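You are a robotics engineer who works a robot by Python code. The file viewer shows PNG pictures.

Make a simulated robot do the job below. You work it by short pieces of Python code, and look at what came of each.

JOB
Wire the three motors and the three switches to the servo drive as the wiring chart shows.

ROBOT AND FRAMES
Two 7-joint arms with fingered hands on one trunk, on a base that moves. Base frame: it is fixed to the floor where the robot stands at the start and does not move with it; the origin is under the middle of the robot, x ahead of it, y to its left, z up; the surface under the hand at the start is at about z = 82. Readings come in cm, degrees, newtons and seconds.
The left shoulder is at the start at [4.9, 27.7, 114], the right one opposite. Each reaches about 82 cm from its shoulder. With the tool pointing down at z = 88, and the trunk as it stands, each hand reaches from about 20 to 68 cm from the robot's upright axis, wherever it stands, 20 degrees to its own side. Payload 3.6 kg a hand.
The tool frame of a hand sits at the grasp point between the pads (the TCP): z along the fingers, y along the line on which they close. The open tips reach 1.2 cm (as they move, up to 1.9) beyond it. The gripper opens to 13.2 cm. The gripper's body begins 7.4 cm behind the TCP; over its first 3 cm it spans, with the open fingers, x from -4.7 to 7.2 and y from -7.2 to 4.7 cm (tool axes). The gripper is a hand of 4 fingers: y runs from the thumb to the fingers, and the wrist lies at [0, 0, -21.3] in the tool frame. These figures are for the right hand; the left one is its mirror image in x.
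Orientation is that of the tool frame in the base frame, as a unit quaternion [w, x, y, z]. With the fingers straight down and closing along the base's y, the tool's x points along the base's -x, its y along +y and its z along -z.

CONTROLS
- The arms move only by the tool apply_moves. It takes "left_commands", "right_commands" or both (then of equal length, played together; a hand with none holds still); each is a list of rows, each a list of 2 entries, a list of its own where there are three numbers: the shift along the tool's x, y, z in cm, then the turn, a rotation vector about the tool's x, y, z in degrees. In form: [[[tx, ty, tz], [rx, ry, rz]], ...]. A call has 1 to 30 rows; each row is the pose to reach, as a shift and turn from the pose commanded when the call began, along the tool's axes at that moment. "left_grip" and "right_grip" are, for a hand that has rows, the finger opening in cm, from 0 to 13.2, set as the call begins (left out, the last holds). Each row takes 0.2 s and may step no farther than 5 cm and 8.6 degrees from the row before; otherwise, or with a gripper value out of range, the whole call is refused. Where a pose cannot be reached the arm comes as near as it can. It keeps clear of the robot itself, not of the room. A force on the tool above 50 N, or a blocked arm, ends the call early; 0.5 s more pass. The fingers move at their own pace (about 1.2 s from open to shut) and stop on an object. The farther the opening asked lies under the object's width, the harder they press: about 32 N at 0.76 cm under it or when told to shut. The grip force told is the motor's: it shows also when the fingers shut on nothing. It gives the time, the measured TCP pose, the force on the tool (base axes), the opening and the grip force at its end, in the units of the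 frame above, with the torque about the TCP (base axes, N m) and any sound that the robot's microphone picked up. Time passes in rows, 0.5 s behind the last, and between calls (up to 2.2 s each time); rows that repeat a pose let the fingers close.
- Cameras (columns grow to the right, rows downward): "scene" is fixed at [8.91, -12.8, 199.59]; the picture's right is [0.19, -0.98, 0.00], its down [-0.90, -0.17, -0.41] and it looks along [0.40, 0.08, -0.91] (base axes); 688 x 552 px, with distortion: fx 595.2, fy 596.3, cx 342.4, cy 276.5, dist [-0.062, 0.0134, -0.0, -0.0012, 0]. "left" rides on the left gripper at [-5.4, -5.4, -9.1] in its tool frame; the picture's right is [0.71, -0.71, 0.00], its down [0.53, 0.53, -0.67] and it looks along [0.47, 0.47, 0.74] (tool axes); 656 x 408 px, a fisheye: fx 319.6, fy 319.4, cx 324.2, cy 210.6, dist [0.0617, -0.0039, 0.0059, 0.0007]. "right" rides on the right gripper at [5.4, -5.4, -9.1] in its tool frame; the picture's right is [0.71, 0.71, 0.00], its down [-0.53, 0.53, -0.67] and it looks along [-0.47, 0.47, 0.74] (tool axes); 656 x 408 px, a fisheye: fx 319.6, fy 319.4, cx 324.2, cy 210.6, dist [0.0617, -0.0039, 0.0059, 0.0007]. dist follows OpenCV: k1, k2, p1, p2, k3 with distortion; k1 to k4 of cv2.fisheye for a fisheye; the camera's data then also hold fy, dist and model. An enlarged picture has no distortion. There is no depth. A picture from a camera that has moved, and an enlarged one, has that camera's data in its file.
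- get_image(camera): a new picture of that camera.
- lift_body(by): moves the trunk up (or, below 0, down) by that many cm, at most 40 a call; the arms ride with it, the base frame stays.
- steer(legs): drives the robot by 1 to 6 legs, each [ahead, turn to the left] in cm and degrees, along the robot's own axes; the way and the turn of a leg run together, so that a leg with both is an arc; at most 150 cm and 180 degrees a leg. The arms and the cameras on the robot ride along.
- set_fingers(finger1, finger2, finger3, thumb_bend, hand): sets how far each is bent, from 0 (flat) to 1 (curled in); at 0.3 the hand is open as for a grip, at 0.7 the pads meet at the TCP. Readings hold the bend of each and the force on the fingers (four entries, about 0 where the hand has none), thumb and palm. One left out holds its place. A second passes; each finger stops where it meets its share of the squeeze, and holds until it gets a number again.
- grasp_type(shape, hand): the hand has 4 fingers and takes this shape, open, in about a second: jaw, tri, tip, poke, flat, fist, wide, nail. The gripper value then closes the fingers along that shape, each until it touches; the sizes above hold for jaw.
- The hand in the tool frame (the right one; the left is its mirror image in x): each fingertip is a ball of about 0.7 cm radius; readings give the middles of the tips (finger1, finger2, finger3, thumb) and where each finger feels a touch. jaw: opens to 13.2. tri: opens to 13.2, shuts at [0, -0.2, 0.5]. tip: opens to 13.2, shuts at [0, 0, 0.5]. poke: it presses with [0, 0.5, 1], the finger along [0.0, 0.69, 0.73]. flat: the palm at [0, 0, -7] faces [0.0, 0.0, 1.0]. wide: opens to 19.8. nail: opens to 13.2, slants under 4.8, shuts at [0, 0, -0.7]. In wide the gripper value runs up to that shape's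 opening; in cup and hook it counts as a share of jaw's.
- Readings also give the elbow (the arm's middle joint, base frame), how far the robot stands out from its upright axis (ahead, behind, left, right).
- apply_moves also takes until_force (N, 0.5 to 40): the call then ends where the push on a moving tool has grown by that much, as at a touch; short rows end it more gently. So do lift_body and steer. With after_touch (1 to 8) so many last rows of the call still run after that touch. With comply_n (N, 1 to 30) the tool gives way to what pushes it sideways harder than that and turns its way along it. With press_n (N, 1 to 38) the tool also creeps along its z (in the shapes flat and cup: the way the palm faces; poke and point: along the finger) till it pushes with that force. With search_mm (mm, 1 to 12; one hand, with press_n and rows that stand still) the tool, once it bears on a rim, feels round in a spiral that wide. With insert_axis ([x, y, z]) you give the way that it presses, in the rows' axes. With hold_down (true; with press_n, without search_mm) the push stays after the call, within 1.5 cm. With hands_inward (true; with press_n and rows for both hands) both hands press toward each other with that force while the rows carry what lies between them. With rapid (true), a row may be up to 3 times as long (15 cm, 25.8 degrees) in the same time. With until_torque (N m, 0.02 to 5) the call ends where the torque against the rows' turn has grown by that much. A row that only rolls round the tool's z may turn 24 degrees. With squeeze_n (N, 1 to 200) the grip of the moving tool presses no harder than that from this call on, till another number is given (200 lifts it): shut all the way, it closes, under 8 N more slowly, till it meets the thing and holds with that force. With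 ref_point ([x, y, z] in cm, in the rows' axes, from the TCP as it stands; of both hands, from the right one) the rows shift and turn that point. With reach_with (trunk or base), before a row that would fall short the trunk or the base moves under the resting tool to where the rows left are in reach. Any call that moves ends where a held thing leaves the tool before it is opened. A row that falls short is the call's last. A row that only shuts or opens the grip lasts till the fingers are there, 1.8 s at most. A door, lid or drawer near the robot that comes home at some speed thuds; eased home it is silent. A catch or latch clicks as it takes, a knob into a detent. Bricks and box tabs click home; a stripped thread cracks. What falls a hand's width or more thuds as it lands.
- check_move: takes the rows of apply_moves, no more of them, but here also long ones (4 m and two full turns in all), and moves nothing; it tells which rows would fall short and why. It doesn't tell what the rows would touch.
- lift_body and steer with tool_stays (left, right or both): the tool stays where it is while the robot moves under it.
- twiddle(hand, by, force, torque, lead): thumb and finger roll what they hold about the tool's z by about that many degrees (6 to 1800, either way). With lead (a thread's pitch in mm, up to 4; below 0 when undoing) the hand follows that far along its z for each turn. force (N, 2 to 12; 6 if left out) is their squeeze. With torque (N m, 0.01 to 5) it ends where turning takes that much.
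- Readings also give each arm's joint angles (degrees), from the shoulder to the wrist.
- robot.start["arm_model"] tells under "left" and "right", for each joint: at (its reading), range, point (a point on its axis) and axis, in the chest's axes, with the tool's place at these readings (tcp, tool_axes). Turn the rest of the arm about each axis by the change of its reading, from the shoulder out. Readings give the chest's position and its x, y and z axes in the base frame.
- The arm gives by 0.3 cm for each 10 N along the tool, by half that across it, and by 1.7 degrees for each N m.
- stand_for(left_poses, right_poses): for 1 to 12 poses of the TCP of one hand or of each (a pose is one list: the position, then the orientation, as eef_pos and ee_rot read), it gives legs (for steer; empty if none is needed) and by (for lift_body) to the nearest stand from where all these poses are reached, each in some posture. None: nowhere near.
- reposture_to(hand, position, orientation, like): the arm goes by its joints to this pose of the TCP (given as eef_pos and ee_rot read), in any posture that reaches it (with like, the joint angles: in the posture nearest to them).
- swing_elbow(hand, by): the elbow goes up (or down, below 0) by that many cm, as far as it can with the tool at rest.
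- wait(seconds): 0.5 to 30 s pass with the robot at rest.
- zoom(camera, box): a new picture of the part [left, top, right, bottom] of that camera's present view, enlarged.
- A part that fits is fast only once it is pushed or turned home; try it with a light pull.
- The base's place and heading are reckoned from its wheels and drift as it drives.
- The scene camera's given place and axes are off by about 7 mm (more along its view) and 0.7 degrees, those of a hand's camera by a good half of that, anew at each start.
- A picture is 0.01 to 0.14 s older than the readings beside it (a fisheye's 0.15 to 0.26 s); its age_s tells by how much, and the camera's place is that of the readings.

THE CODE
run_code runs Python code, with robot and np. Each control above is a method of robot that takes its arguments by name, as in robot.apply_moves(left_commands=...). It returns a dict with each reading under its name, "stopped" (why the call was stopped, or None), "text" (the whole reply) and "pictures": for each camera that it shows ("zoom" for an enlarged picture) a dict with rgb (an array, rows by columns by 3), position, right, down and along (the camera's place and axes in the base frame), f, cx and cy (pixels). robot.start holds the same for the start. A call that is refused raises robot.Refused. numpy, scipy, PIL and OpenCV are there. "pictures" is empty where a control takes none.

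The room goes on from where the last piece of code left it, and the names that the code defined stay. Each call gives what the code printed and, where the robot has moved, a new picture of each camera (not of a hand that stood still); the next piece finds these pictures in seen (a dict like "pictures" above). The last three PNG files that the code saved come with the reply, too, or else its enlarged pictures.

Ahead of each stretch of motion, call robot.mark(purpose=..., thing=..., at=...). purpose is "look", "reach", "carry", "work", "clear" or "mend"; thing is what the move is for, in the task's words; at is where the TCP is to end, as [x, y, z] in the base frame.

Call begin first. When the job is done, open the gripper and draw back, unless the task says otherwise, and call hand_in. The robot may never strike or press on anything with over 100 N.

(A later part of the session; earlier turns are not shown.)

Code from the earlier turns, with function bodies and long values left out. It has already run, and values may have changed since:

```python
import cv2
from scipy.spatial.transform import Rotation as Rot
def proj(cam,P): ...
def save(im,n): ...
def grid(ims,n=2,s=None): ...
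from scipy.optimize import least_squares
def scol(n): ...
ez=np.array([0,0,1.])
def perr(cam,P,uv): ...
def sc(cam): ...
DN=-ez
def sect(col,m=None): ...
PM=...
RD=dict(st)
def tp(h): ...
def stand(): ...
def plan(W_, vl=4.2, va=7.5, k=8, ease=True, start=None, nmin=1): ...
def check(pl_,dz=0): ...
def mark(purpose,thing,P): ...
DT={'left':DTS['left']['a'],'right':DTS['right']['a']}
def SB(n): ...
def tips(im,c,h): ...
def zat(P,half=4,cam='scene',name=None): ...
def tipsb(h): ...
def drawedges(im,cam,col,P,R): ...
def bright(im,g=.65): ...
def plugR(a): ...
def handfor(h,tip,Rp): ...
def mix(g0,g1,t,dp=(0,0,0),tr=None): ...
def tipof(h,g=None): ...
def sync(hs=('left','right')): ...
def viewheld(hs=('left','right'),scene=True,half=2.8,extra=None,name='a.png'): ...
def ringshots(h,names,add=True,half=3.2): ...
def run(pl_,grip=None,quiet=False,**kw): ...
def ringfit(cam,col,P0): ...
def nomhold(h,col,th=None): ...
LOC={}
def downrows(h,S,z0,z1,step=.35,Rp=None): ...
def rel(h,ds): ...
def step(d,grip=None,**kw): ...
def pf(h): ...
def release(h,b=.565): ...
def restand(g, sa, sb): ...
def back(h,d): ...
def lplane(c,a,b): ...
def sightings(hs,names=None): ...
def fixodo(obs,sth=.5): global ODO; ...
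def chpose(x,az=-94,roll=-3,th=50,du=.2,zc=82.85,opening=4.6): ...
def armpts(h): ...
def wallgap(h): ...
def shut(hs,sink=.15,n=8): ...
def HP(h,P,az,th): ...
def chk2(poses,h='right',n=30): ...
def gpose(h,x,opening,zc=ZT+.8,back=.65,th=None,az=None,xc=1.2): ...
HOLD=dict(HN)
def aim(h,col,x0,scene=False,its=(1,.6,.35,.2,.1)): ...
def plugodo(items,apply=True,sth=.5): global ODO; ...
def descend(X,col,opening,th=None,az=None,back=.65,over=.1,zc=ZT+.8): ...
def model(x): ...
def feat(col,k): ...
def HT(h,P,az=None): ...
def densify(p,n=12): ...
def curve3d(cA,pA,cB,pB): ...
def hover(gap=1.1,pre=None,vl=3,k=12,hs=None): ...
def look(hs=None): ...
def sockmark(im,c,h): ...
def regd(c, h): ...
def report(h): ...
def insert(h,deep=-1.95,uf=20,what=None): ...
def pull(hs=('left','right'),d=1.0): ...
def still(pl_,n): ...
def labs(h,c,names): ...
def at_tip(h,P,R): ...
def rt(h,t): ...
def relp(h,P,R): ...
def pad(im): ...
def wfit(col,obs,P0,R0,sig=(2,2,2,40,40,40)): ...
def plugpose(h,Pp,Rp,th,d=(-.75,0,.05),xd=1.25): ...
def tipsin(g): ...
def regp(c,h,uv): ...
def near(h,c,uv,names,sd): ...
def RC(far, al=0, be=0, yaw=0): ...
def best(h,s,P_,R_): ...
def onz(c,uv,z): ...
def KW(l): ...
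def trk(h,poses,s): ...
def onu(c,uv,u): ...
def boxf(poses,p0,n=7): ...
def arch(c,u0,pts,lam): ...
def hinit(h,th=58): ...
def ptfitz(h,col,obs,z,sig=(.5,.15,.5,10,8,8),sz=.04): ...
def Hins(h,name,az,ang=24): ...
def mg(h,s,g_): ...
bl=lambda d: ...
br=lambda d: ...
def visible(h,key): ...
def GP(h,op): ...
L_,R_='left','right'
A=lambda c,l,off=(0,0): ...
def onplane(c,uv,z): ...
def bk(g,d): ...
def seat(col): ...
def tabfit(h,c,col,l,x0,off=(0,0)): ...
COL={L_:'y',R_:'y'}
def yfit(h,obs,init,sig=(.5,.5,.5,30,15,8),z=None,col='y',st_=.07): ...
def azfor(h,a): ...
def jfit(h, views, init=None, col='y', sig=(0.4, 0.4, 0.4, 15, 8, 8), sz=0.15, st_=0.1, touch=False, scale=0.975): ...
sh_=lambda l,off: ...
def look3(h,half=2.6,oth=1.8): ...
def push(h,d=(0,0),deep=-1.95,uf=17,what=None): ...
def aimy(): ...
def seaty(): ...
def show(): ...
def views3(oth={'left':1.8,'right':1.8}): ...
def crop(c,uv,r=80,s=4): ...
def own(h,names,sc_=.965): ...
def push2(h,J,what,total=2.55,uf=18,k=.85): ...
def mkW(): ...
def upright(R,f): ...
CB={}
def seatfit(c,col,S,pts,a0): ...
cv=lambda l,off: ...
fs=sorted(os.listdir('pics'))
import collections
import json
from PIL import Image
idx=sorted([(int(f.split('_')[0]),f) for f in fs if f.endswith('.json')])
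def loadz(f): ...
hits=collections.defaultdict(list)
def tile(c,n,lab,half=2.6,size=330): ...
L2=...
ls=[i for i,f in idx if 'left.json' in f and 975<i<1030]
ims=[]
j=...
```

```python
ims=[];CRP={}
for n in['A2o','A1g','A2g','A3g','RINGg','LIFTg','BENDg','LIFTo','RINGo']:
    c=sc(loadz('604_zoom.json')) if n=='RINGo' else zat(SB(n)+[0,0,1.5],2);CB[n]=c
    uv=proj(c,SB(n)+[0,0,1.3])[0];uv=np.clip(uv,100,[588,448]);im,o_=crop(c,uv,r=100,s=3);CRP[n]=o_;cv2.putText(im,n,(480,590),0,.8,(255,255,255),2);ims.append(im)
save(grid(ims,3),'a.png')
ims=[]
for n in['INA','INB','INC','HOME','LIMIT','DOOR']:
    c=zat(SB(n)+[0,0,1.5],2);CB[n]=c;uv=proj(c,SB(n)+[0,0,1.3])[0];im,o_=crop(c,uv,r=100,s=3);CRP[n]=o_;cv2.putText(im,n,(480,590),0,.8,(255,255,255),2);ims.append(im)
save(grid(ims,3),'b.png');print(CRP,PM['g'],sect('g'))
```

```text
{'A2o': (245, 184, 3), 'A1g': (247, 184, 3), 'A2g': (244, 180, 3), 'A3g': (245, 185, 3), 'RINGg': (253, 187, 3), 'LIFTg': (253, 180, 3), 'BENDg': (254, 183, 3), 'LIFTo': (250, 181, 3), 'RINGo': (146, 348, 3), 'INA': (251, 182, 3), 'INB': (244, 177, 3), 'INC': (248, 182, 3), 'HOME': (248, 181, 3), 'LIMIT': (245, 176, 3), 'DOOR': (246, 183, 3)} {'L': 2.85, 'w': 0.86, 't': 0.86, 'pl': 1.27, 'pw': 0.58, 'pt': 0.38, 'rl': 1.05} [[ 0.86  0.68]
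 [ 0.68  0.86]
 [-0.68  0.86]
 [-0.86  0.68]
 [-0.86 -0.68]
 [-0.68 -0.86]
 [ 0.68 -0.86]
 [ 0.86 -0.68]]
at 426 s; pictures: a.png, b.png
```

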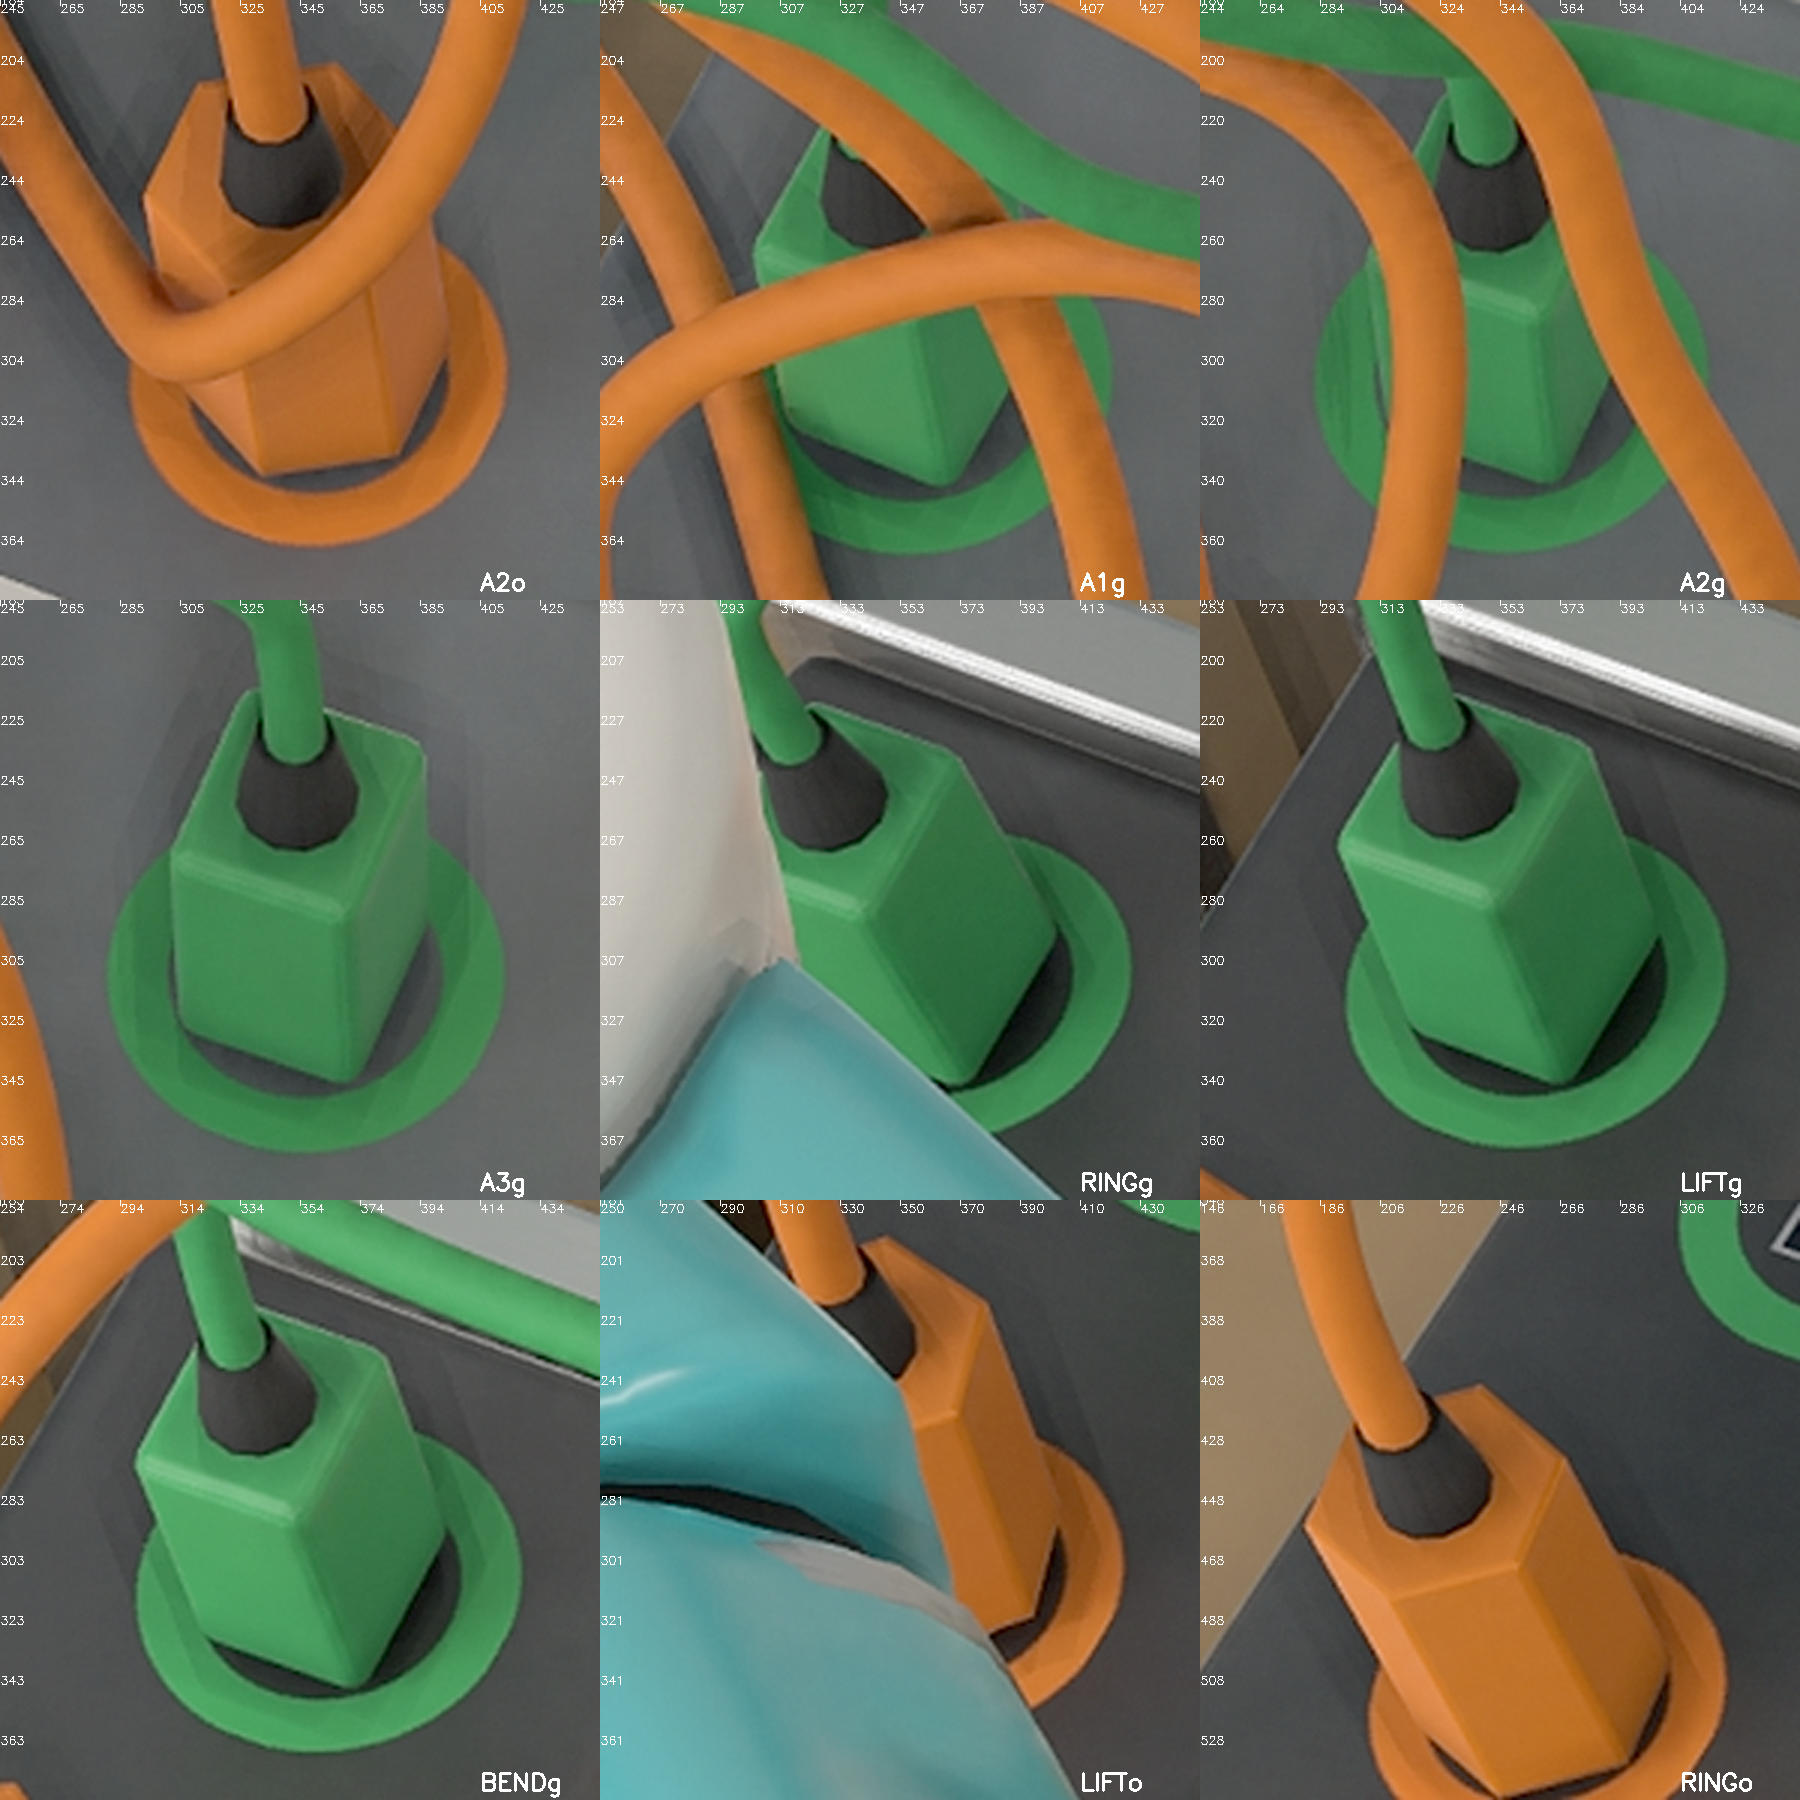

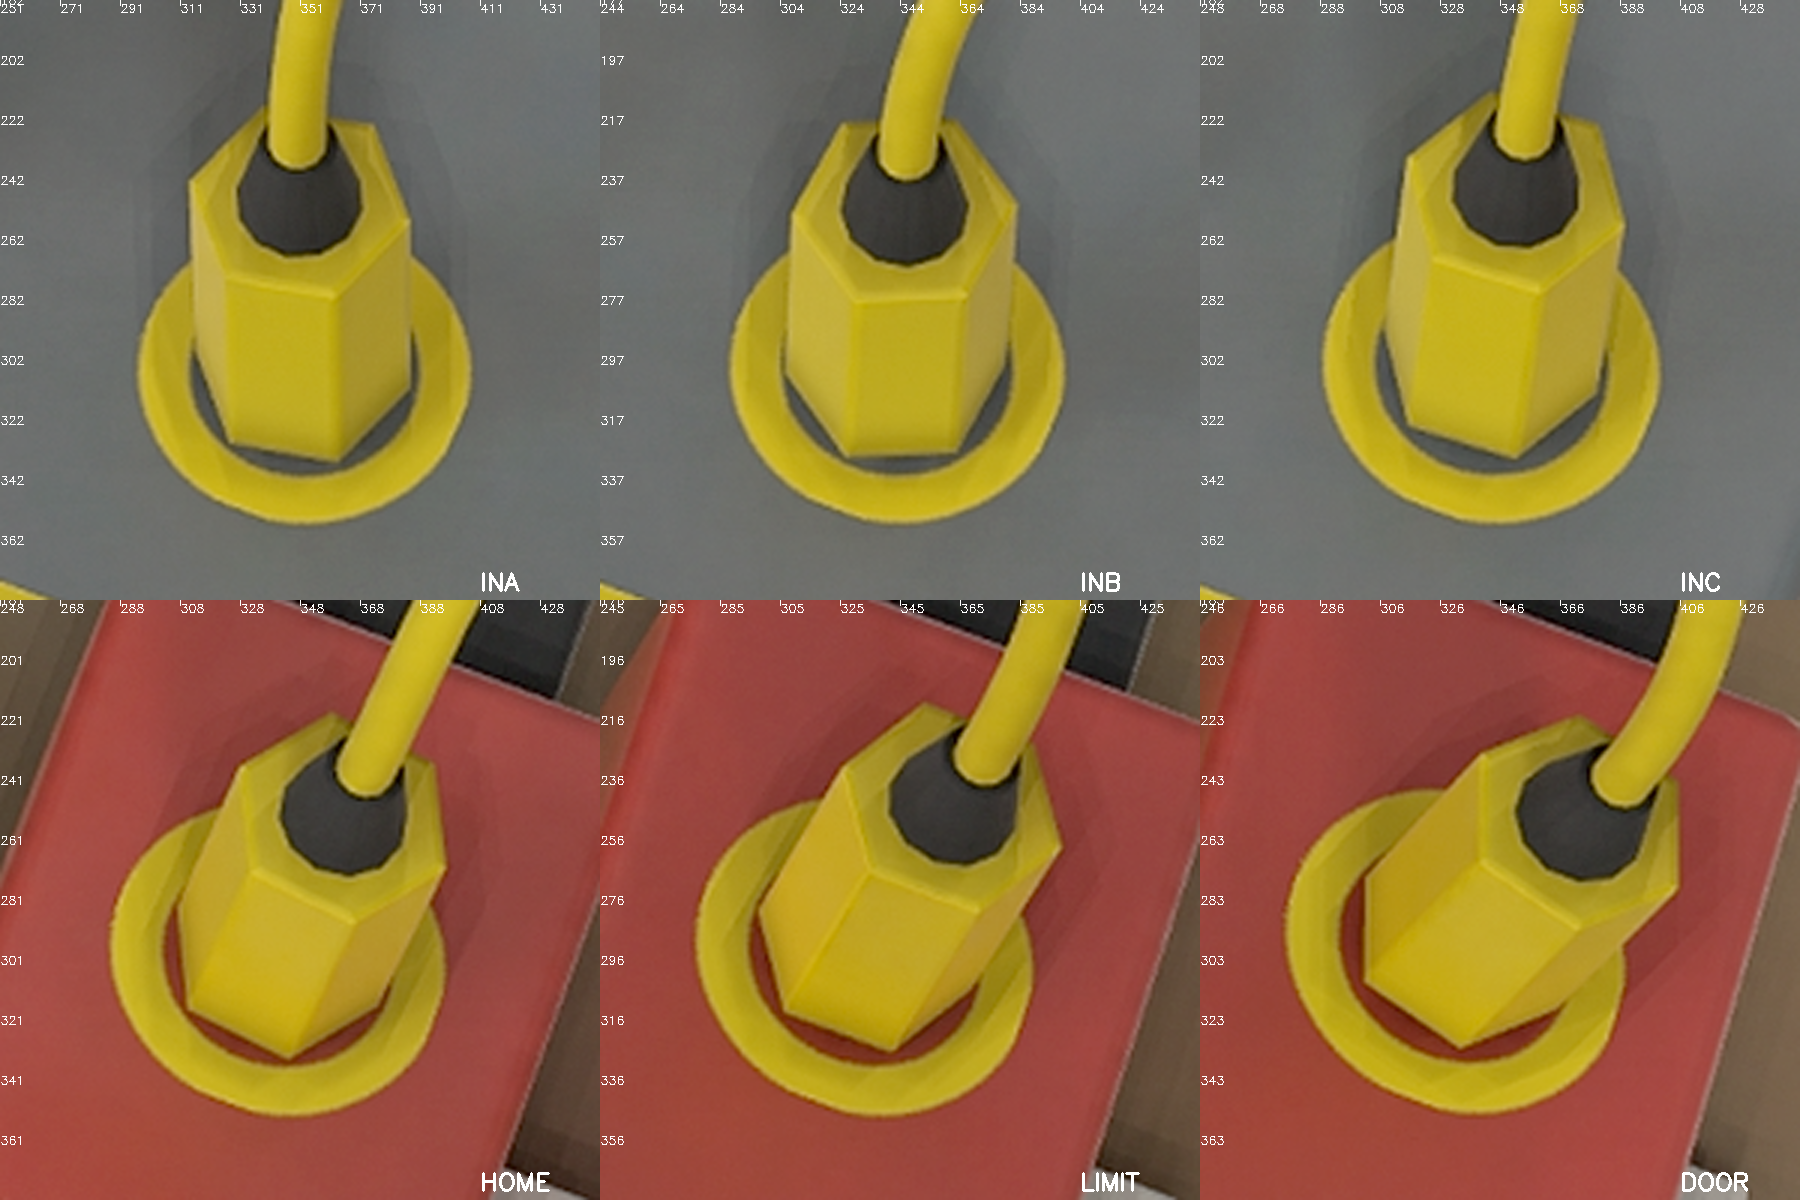

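```python
PTS={'A2o':((0,0),[(261,474),(398,456)],[(146,201),(202,83),(335,63)]),
'LIFTo':((600,1200),[(1036,1616),(1058,1508)],[(957,1414),(987,1299),(885,1237)]),
'RINGo':((1200,1200),[(1501,1797),(1628,1762),(1668,1645)],[(1306,1523),(1394,1598),(1520,1566),(1562,1457),(1480,1385)]),
'INA':((0,0),[(230,442),(337,462),(410,388)],[(190,183),(226,277),(336,294),(409,220),(373,124)]),
'INB':((600,0),[(847,457),(957,453),(787,374)],[(793,213),(856,301),(965,294),(1017,204),(955,120),(843,125)]),
'INC':((1200,0),[(1408,426),(1517,459),(1598,391)],[(1407,158),(1435,257),(1540,291),(1622,224),(1594,122)]),
'HOME':((0,600),[(188,1008),(288,1058),(380,1005)],[(241,768),(254,870),(353,922),(446,866),(433,762),(333,712)]),
'LIMIT':((600,600),[(784,1011),(891,1051),(759,910)],[(843,769),(872,872),(978,910),(1061,846),(927,701)]),
'DOOR':((1200,600),[(1365,982),(1459,1048),(1367,879)],[(1481,756),(1482,860),(1577,928),(1678,886),(1580,716)])}
for n,(off,ff,bb) in PTS.items():
    x0,y0,s_=CRP[n];cvt=lambda u:np.array([(u[0]-off[0])/3+x0,(u[1]-off[1])/3+y0]);f=ringfit(CB[n],scol(n),SB(n));S=f[0] if f and f[2]>35 and np.linalg.norm(f[0]-SB(n))<.1 else SB(n)
    print(n,(S-SB(n)).round(2),end=' ');seatfit(CB[n],scol(n),S,[('f',cvt(u)) for u in ff]+[('b',cvt(u)) for u in bb],0)
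```

```text
A2o [ 0.01 -0.03  0.  ] [-0.    0.01  0.22 -1.6   1.87 32.34  1.  ] sd [0.1  0.9  1.05] cost 1.3
LIFTo [0. 0. 0.] [  0.03  -0.02   0.42   0.03   3.71 -11.55   1.  ] sd [0.07 0.59 0.58] cost 1.9
RINGo [-0.01 -0.01  0.  ] [ 0.02 -0.01  0.18 -0.58  0.89 41.69  0.99] sd [0.06 0.53 0.44] cost 6.9
INA [ 0.01 -0.02  0.  ] [-0.    0.01  0.01 -1.4   1.39 11.66  0.98] sd [0.1 0.4 0.5] cost 1.3
INB [ 0.02 -0.01  0.  ] [ 0.   -0.01 -0.03 -1.41  0.71 25.22  0.97] sd [0.1  0.37 0.5 ] cost 1.8
INC [ 0.01 -0.01  0.  ] [ 0.    0.01  0.11 -1.79  2.86  4.29  0.98] sd [0.1  0.38 0.52] cost 2.5
HOME [ 0.01 -0.01  0.  ] [ 0.   -0.01  0.03  0.04  1.32 -5.76  0.98] sd [0.11 0.36 0.5 ] cost 1.9
LIMIT [0.01 0.   0.  ] [ 0.    0.01  0.1  -0.77  3.04 60.36  0.98] sd [0.1  0.37 0.52] cost 2.4
DOOR [ 0.01 -0.01  0.  ] [ -0.    -0.01   0.15   0.62   1.92 -15.36   0.97] sd [0.1 0.4 0.5] cost 2.2
at 426 s; pictures: none, as the robot has not moved
```

```python
def grasp_seated(h,n,az,lean=27,proud=.45,dv=(0,0)):
    d=np.array(DT[h],float)/2**.5;th=np.radians(90-lean);t=-d*np.cos(th)+ez*np.sin(th);nn=-d*np.sin(th)-ez*np.cos(th)
    b=np.c_[t,np.cross(nn,t),nn];a=d*.2+ez*.8;R=plugR(az)@b.T
    return (SB(n)+[dv[0],dv[1],1.5+proud]-R@a,R),(a,b)
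for h,n in((L_,'BENDo'),(L_,'LIFTo'),(L_,'RINGo'),(L_,'A2o'),(R_,'A2o')):
    for az in(-15,0,10,20):
        g_,_=grasp_seated(h,n,az);sg=-1 if h==L_ else 1
        print(h,n,az,trk(h,[g_,bk(g_,5),(bk(g_,5)[0]+[-5,0,0],g_[1])],stand()),'cam end',(g_[0]+g_[1]@np.array([7.6*sg,-7.6,-11.3])).round(1),g_[1][:,2].round(2))
```

```text
left BENDo -15 [28, 20, 10] cam end [ 55.4  47.8 101.7] [ 0.44 -0.12 -0.89]
left BENDo 0 [28, 20, 10] cam end [ 52.4  46.7 101.7] [ 0.45  0.   -0.89]
left BENDo 10 [29, 22, 12] cam end [ 50.6  45.6 101.7] [ 0.45  0.08 -0.89]
left BENDo 20 [26, 22, 14] cam end [ 49.   44.2 101.7] [ 0.43  0.16 -0.89]
left LIFTo -15 [29, 21, 11] cam end [ 55.3  57.3 101.7] [ 0.44 -0.12 -0.89]
left LIFTo 0 [27, 19, 9] cam end [ 52.3  56.2 101.7] [ 0.45  0.   -0.89]
left LIFTo 10 [27, 19, 9] cam end [ 50.5  55.  101.7] [ 0.45  0.08 -0.89]
left LIFTo 20 [27, 20, 10] cam end [ 49.   53.6 101.7] [ 0.43  0.16 -0.89]
left RINGo -15 [34, 27, 18] cam end [ 55.3  66.8 101.7] [ 0.44 -0.12 -0.89]
left RINGo 0 [31, 24, 14] cam end [ 52.3  65.7 101.7] [ 0.45  0.   -0.89]
left RINGo 10 [30, 23, 13] cam end [ 50.5  64.5 101.7] [ 0.45  0.08 -0.89]
left RINGo 20 [30, 22, 12] cam end [ 49.   63.1 101.7] [ 0.43  0.16 -0.89]
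left A2o -15 [37, 34, 25] cam end [ 55.4  30.7 101.6] [ 0.44 -0.12 -0.89]
left A2o 0 [31, 28, 22] cam end [ 52.4  29.6 101.6] [ 0.45  0.   -0.89]
left A2o 10 [26, 21, 15] cam end [ 50.7  28.5 101.6] [ 0.45  0.08 -0.89]
left A2o 20 [20, 15, 8] cam end [ 49.1  27.  101.6] [ 0.43  0.16 -0.89]
right A2o -15 [15, 20, 23] cam end [ 49.9  10.  101.6] [ 0.44 -0.12 -0.89]
right A2o 0 [21, 27, 29] cam end [ 52.4   8.1 101.6] [ 0.45  0.   -0.89]
right A2o 10 [25, 30, 33] cam end [ 54.4   7.3 101.6] [ 0.45  0.08 -0.89]
right A2o 20 [27, 34, 37] cam end [ 56.5   6.8 101.6] [ 0.43  0.16 -0.89]
at 426 s; pictures: none, as the robot has not moved
```

```python
h=L_;TG={L_:'BENDo'};COL[L_]='o';LOC[h]=SB('BENDo')
GS,HOLD[h]=grasp_seated(h,'BENDo',2,dv=(-.03,.08));pre=bk(GS,3.5)
pl_=plan({h:[(np.array([49.5,33.5,96.5]),mix(tp(h),GS,.9)[1]),(pre[0]+[-2,0,.5],GS[1]),pre]},vl=3.5);c=check(pl_);print(c,trk(h,pl_[h],stand()))
mark('mend','orange plug in BEND motor: press fully home',GS[0])
if c.startswith('every'): r=run(pl_,grip={h:4.3})
def peek(n,h=L_,proud=.45):
    c=zat(SB(n)+[0,0,2],3.6,h);f=ringfit(c,'o',SB(n));print(n,'ring',f,f and f[0]-SB(n));im=bright(c['rgb']).copy();t=np.linspace(0,2*np.pi,40);e=np.c_[np.cos(t),np.sin(t),0*t]
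    for P,cl in((SB(n)+1.47*e,(255,0,255)),(SB(n)+[0,0,3+proud]+.5*e,(0,255,255))): cv2.polylines(im,[np.round(proj(c,P)*16).astype(np.int32)],True,cl,1,cv2.LINE_AA,4)
    save(tips(im,c,h),'a.png');return c,f
CP,f=peek('BENDo')
```

```text
every row is in reach [12, 13, 12, 10, 9, 9, 10, 12, 17, 21, 23]
left t 428.6 tcp [55.75 36.02 94.9 ] F [-0.3   0.45 -1.  ] w 4.21 ff [0.1, 0.0, 0.1, 0.1, 0.2, 0.1] q [68, 67, -83, 121, -130, 71, 137] err [-0.14  0.02  0.17] [-0.    0.22  0.01]
BENDo ring (array([57.97, 36.03, 89.04]), np.float64(1.4802323728506073), 53) [-0.08  0.03  0.  ]
at 429 s; pictures: scene, left, a.png
```

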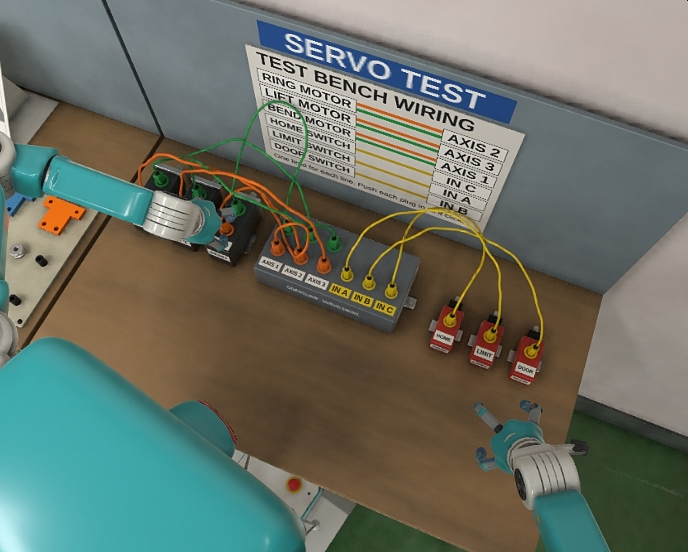

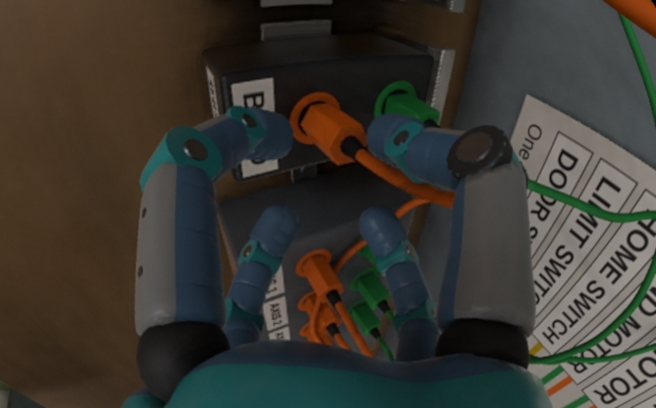

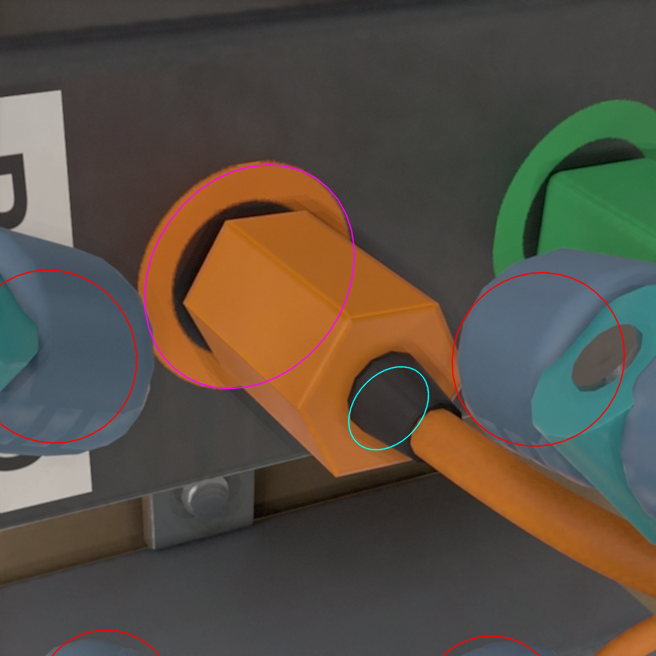

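```python
GS,HOLD[h]=grasp_seated(h,'BENDo',2,dv=(0,.08))
r=run(plan({h:[GS]},vl=.7,k=3),until_force=5)
if not r['stopped']:
    r=step({h:[[0,0,0]]},grip={h:1.0},squeeze_n=24)
CP,f=peek('BENDo')
```

```text
left t 430.6 tcp [57.49 36.1  91.54] F [ 0.4  -0.43  0.4 ] w 4.21 ff [0.1, 0.1, 0.0, 0.0, 0.0, 0.1] q [65, 64, -84, 115, -133, 68, 136] err [-0.02  0.04 -0.06] [ 0.1  -0.12 -0.  ]
left_mean force [0.41, 0.26, 0.06]
right_mean force [-0.07, -0.12, 0.03]
left t 432.3 tcp [57.56 36.07 91.39] F [-0.67  0.27 -0.7 ] w 2.58 ff [11.1, 10.6, 11.8, 0.1, 10.1, 0.0]
BENDo ring (array([58.01, 36.07, 89.04]), np.float64(1.4662127237616907), 30) [-0.04  0.07  0.  ]
at 432 s; pictures: scene, left, a.png
```

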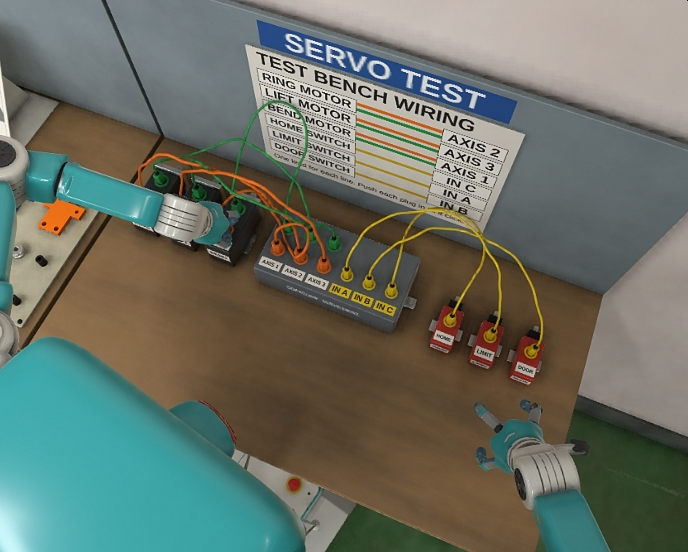

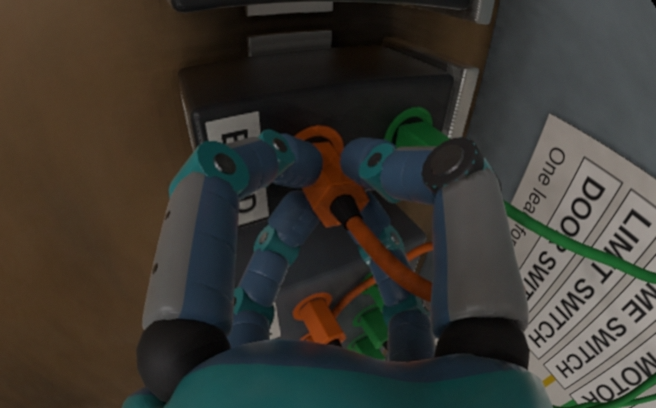

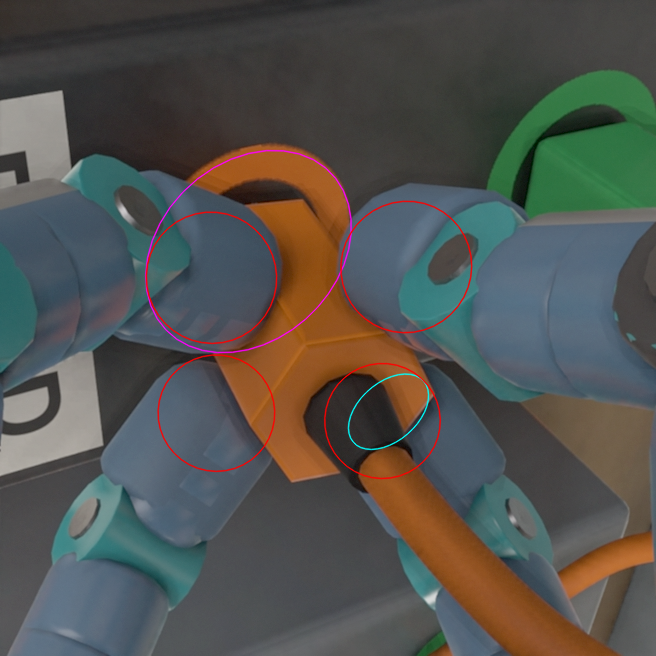

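```python
c=zat(SB('BENDo')+[0,0,2.2],2.6,L_);CP=c;c2=zat(SB('BENDo')+[0,0,2],2);save(grid([bright(c['rgb']),pad(bright(c2['rgb']))]),'a.png');print(ringfit(c,'o',SB('BENDo')),RD['left_torque'])
```

```text
(array([58.02, 36.08, 89.04]), np.float64(1.4572212046215685), 30) [0.06, 0.14, 0.01]
at 432 s; pictures: a.png
```

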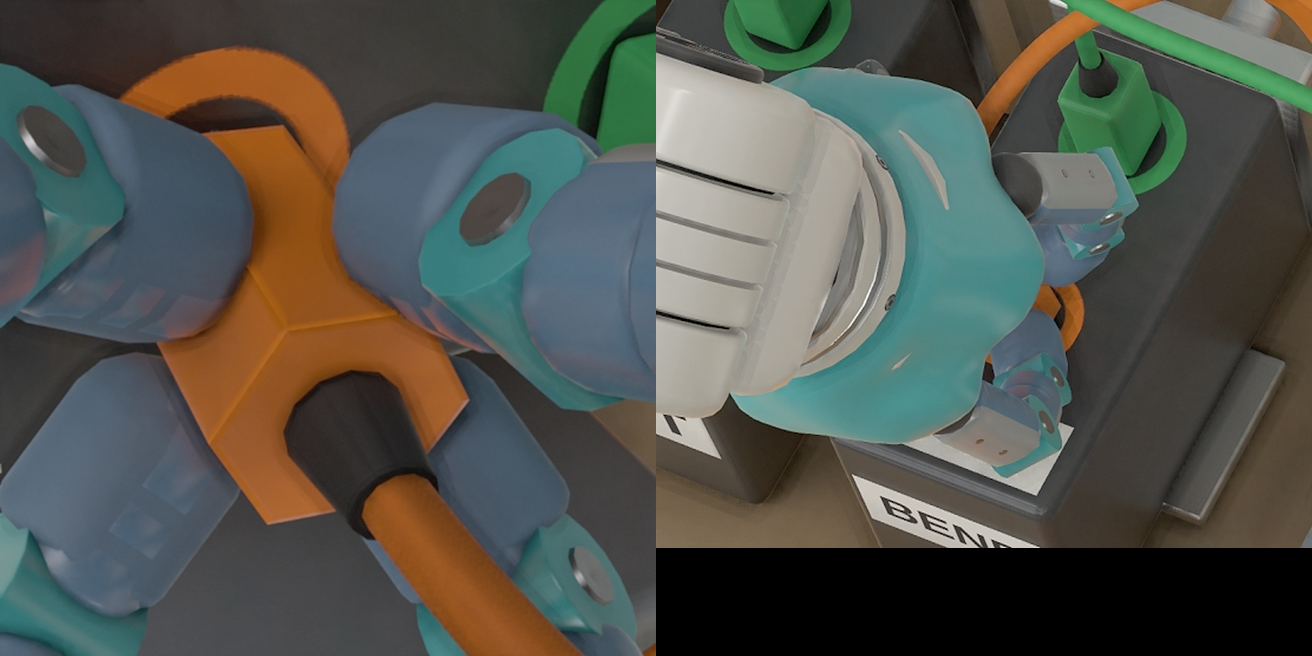

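```python
S=np.array([58.02,36.08,89.04])
x=seatfit(CP,'o',S,[('f',(284,126)),('b',(286,329)),('b',(211,443)),('b',(267,522)),('b',(469,400)),('b',(420,313))],0)
def seatfit2(c,S,pts):
    best_=None
    def pose_(x):
        Rm=Rot.from_rotvec(np.radians([x[3],x[4],0])).as_matrix()@plugR(x[5]);return S+x[:3]-Rm[:,0]*1.5,Rm
    for a in range(0,360,15):
        def f(x):
            P,Rm=pose_(x);pin=P+Rm[:,0]*2.2-S
            return np.r_[np.concatenate([perr(c,P+Rm@feat('o',n)*x[6],np.array(uv,float))/s_ for n,uv,s_ in pts]),pin[:2]/.08,x[2]/1,x[3:5]/15,(x[6]-.99)/.015]
        s=least_squares(f,[0,0,.5,0,0,a,1])
        if best_ is None or s.cost<best_.cost: best_=s
    print(best_.x,best_.cost,np.sqrt(np.diag(np.linalg.inv(best_.jac.T@best_.jac))));return pose_(best_.x)
Pp,Rp=seatfit2(CP,S,[('f3',(284,126),.025),('b2',(286,329),.025),('b1',(211,443),.025),('b0',(267,522),.025),('b4',(469,400),.025),('b3',(420,313),.08)])
save(drawedges(bright(CP['rgb']).copy(),CP,'o',Pp,Rp),'a.png');print(Pp-S,Rp[:,0],((tipsb(L_)-Pp)@Rp).round(2))
```

```text
[-0.03 -0.04  0.35  0.02 -7.29 27.49  0.97] sd [0.06 0.67 0.53] cost 3.5
[ -0.06  -0.04   0.32  -0.44  -6.79 -33.15   0.97] 1.5169654938815242 [0.05 0.06 0.08 0.75 0.56 0.85 0.01]
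[-0.24 -0.03  1.81] [ 0.12 -0.01 -0.99] [[-0.05 -0.25  1.41]
 [ 0.01  1.36  0.32]
 [-0.62  0.41 -1.35]
 [-0.68 -1.46 -0.18]]
at 432 s; pictures: a.png
```

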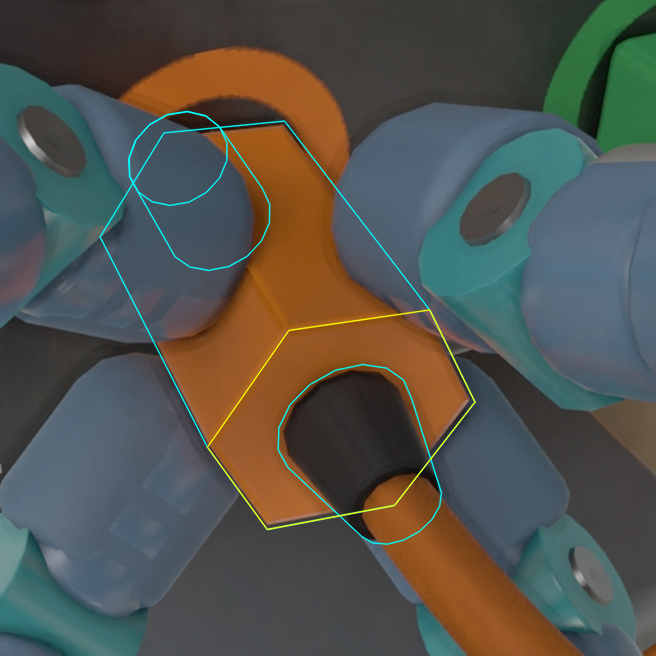

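```python
def press_home(h,Pp,Rp,S,over=.95,uf=21):
    p,R=tp(h);HOLD[h]=(R.T@(Pp-p),R.T@Rp);ax=np.cross(Rp[:,0],DN);Ru=Rot.from_rotvec(ax/max(1e-9,np.linalg.norm(ax))*np.arccos(np.clip(Rp[:,0]@DN,-1,1))).as_matrix()@Rp
    z0=(tipof(h)-S)[2];LOC[h]=S
    pl_={h:[handfor(h,S+[0,0,z0-.05],Ru)]+[handfor(h,S+[0,0,z],Ru) for z in np.linspace(z0-.3,-1.2-over,4)]}
    r=run(pl_,until_force=uf);print('depth',tipof(h)-S,'HEARD',r.get('heard'));return r
mark('work','orange plug in BEND motor: press fully home',tp(h)[0]-[0,0,.5])
r=press_home(L_,Pp,Rp,S)
c=zat(SB('BENDo')+[0,0,2.2],2.6,L_);CP=c;save(bright(c['rgb']),'a.png');print(ringfit(c,'o',SB('BENDo')))
```

```text
left_touch [[-1.13, -0.14, 0.62], [0.13, 1.15, 0.58], [1.15, 0.14, 0.18], [-0.15, -1.25, 0.16]]
left t 433.9 tcp [57.81 36.04 91.05] F [-5.76  2.04  9.9 ] w 2.7 ff [23.1, 19.5, 18.1, 0.1, 17.2, 0.0] q [66, 62, -83, 109, -123, 68, 128] err [-0.06 -0.05  0.9 ] [-0.26 -0.23  0.17]
depth [-0.05 -0.06 -1.25] HEARD None
(array([58.  , 36.24, 89.04]), np.float64(1.421648445352465), 28)
at 434 s; pictures: scene, left, a.png
```

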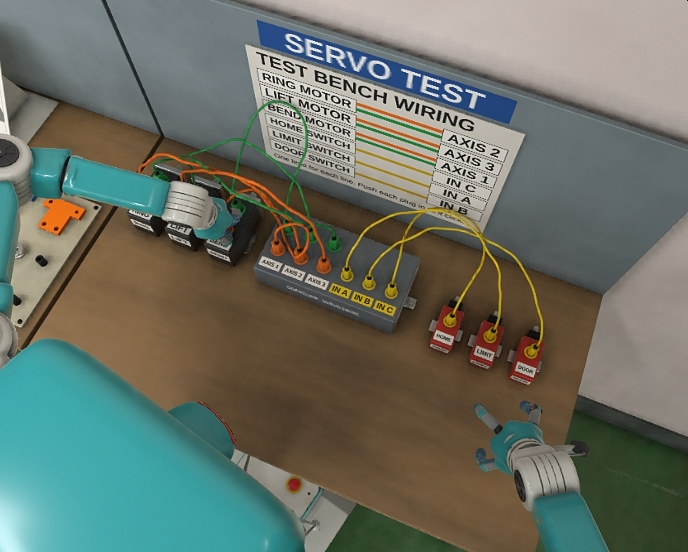

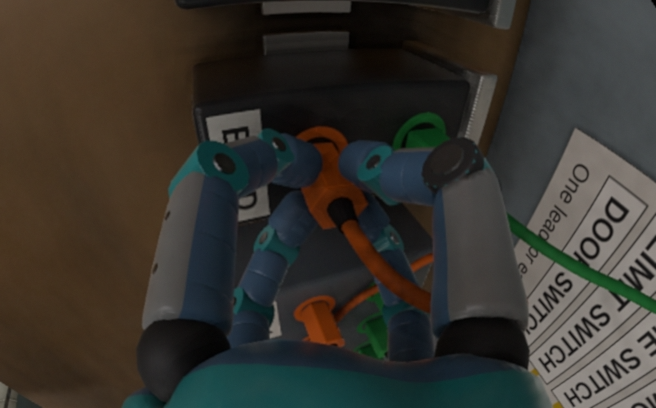

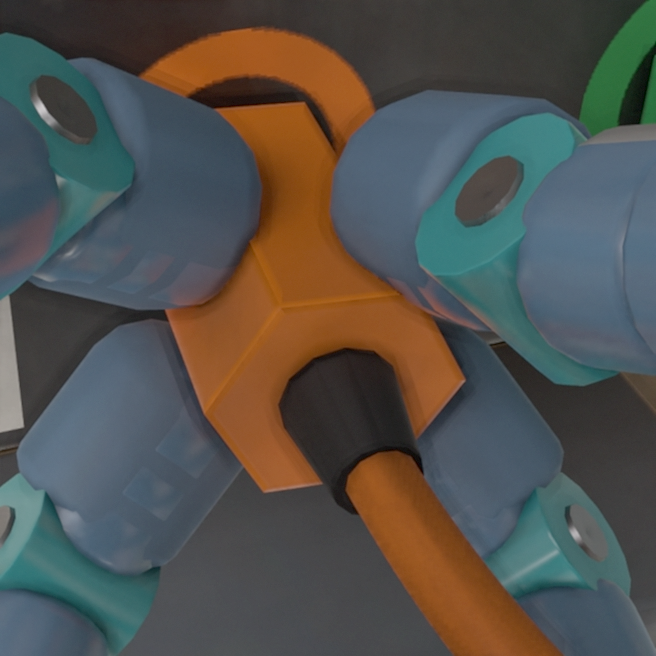

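```python
def ringman(c,outer,inner,z,Ro=1.47):
    def f(x):
        return np.r_[[np.linalg.norm(onplane(c,u,x[2])[:2]-x[:2])-Ro for u in outer],[np.linalg.norm(onplane(c,u,x[2])[:2]-x[:2])-Ro*.695 for u in inner],(x[2]-z)*.05]
    s=least_squares(f,[*SB(TG[L_])[:2],z]);print('ring',s.x,np.abs(s.fun).max().round(3));return s.x
S=ringman(CP,[(141,78),(190,42),(250,27),(310,40),(350,68),(374,107)],[(188,98),(220,80),(255,75),(295,87),(325,115),(337,148)],89.04)
Pp,Rp=seatfit2(CP,S,[('f3',(303,102),.025),('b2',(281,305),.025),('b1',(206,413),.025),('b0',(264,491),.025),('b4',(466,381),.025),('b3',(412,292),.08)])
print(Pp-S,Rp[:,0],((tipsb(L_)-Pp)@Rp).round(2),RD['left_torque'],tipsb(L_))
```

```text
ring [58.09 36.08 88.82] 0.023
[ -0.05  -0.05   0.24   0.44  -3.91 327.38   0.98] 1.1987685720970327 [0.04 0.06 0.09 0.76 0.56 0.85 0.01]
[-0.16 -0.06  1.74] [ 0.07  0.01 -1.  ] [[-0.03 -0.28  1.39]
 [ 0.01  1.34  0.31]
 [-0.47  0.24 -1.32]
 [-0.63 -1.41 -0.19]] [0.12, 0.18, -0.01] [[56.91 37.01 90.53]
 [56.95 35.07 90.48]
 [58.88 35.11 91.08]
 [58.81 37.1  91.25]]
at 434 s; pictures: none, as the robot has not moved
```

```python
r=step({L_:[[-.15,.03,-.2],[-.25,.06,-.5],[-.25,.06,-.75]]},until_force=15);print(r.get('heard'),RD['left_torque'])
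c=zat(SB('BENDo')+[0,0,2.2],2.6,L_);CP=c;save(bright(c['rgb']),'a.png');print(ringfit(c,'o',SB('BENDo')))
```

```text
left t 435.0 tcp [57.79 36.02 90.83] F [-2.44  2.34 19.6 ] w 2.72 ff [23.6, 22.2, 19.8, 0.1, 18.7, 0.1]
None [0.09, 0.18, 0.01]
None
at 435 s; pictures: scene, a.png
```

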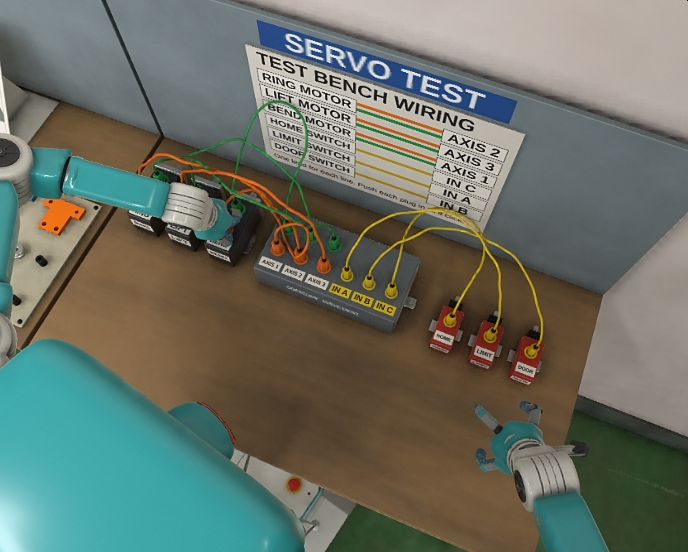

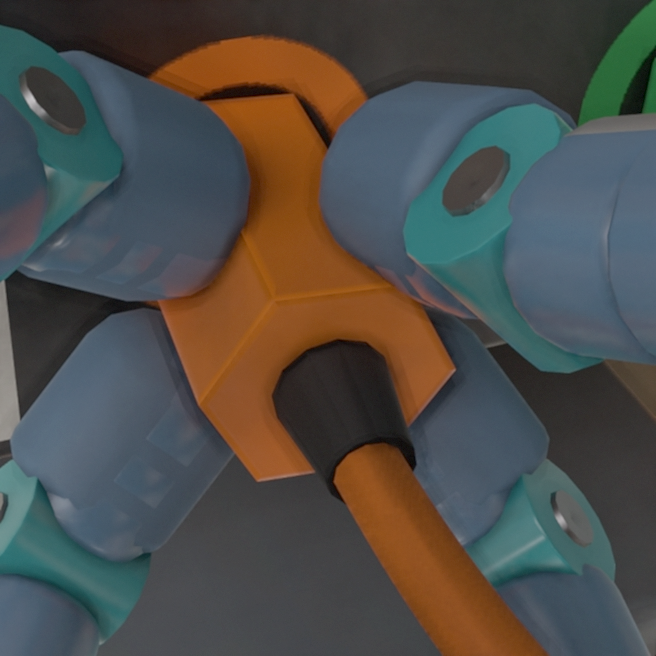

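```python
r=step({L_:[[-.05,.05,.6],[-.1,.1,1.05],[-.1,.1,1.2]]});print(r.get('heard'),RD['left_torque'])
c=zat(SB('BENDo')+[0,0,2.2],2.6,L_);CP=c;save(bright(c['rgb']),'a.png')
```

```text
left t 435.8 tcp [57.81 35.99 90.86] F [ 2.54 -3.24 -0.6 ] w 2.69 ff [16.7, 17.3, 19.3, 0.0, 17.4, 0.0]
None [-0.03, 0.09, 0.03]
at 436 s; pictures: scene, a.png
```

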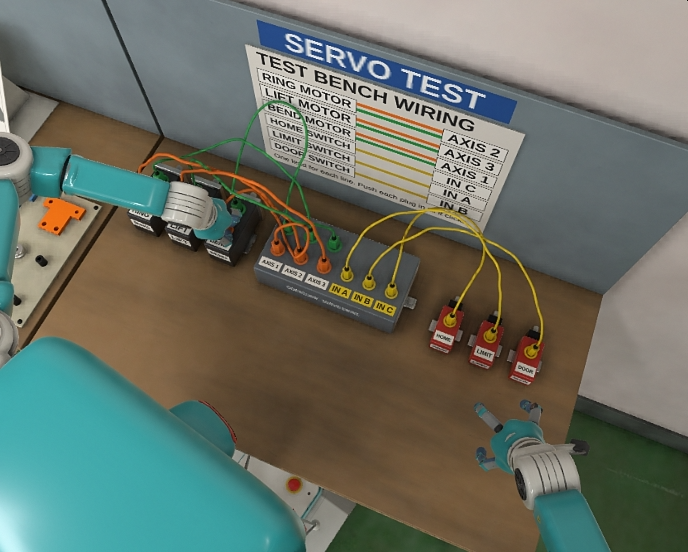

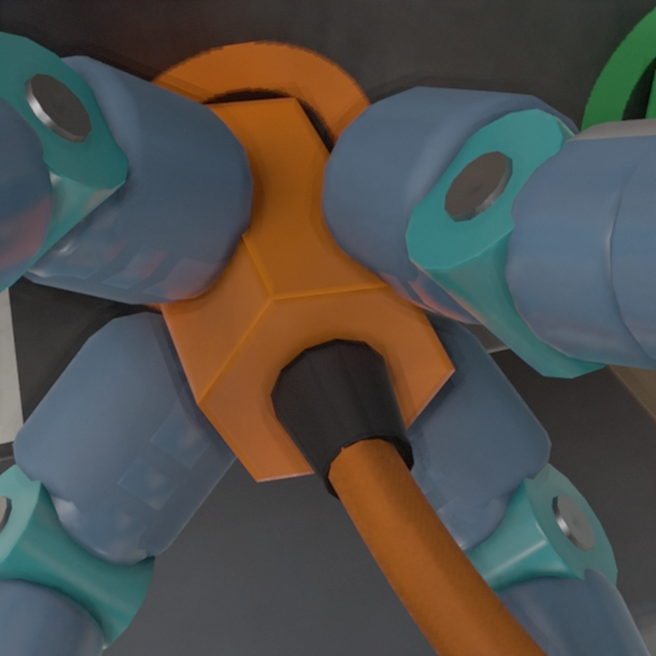

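```python
def goto_plug(n,proud,az=2,lean=20,h=L_):
    global GS
    TG[h]=n;GS,HOLD[h]=grasp_seated(h,n,az,lean=lean,proud=proud,dv=(.0,.08));pre=bk(GS,3.2);cur=tp(h);a=bk(cur,3);sg=np.sign(GS[0][1]-cur[0][1])
    W_=[a,(np.array([52.3,a[0][1]+sg*1.,a[0][2]+.3]),mix(cur,GS,.3)[1]),(np.array([52.3,pre[0][1]-sg*1.,pre[0][2]+.3]),mix(cur,GS,.9)[1]),pre]
    pl_=still(plan({h:W_},vl=2.8,k=6),2);c=check(pl_);print(c,trk(h,pl_[h],stand()))
    if not c.startswith('every'): return
    run(pl_,grip={h:4.3});return peek(n,proud=proud)
mark('mend','orange plug in LIFT motor: press fully home',grasp_seated(L_,'LIFTo',2,lean=20)[0][0])
CP,f=goto_plug('LIFTo',.42)
c=zat(SB('BENDo')+[0,0,1.5],2);save(crop(c,(344,280),r=110,s=3)[0],'b.png')
```

```text
every row is in reach [34, 34, 32, 29, 24, 20, 19, 18, 19, 22, 26, 27]
left t 440.4 tcp [56.12 45.84 94.58] F [-0.44  0.62 -0.5 ] w 4.37 ff [0.1, 0.1, 0.1, 0.1, 0.0, 0.1] q [64, 82, -82, 118, -118, 61, 119] err [-0.31  0.37 -0.07] [ 0.43 -0.1  -0.1 ]
LIFTo ring (array([58.02, 45.73, 89.04]), np.float64(1.4628969160056986), 68) [0.04 0.28 0.  ]
at 440 s; pictures: scene, left, a.png, b.png
```

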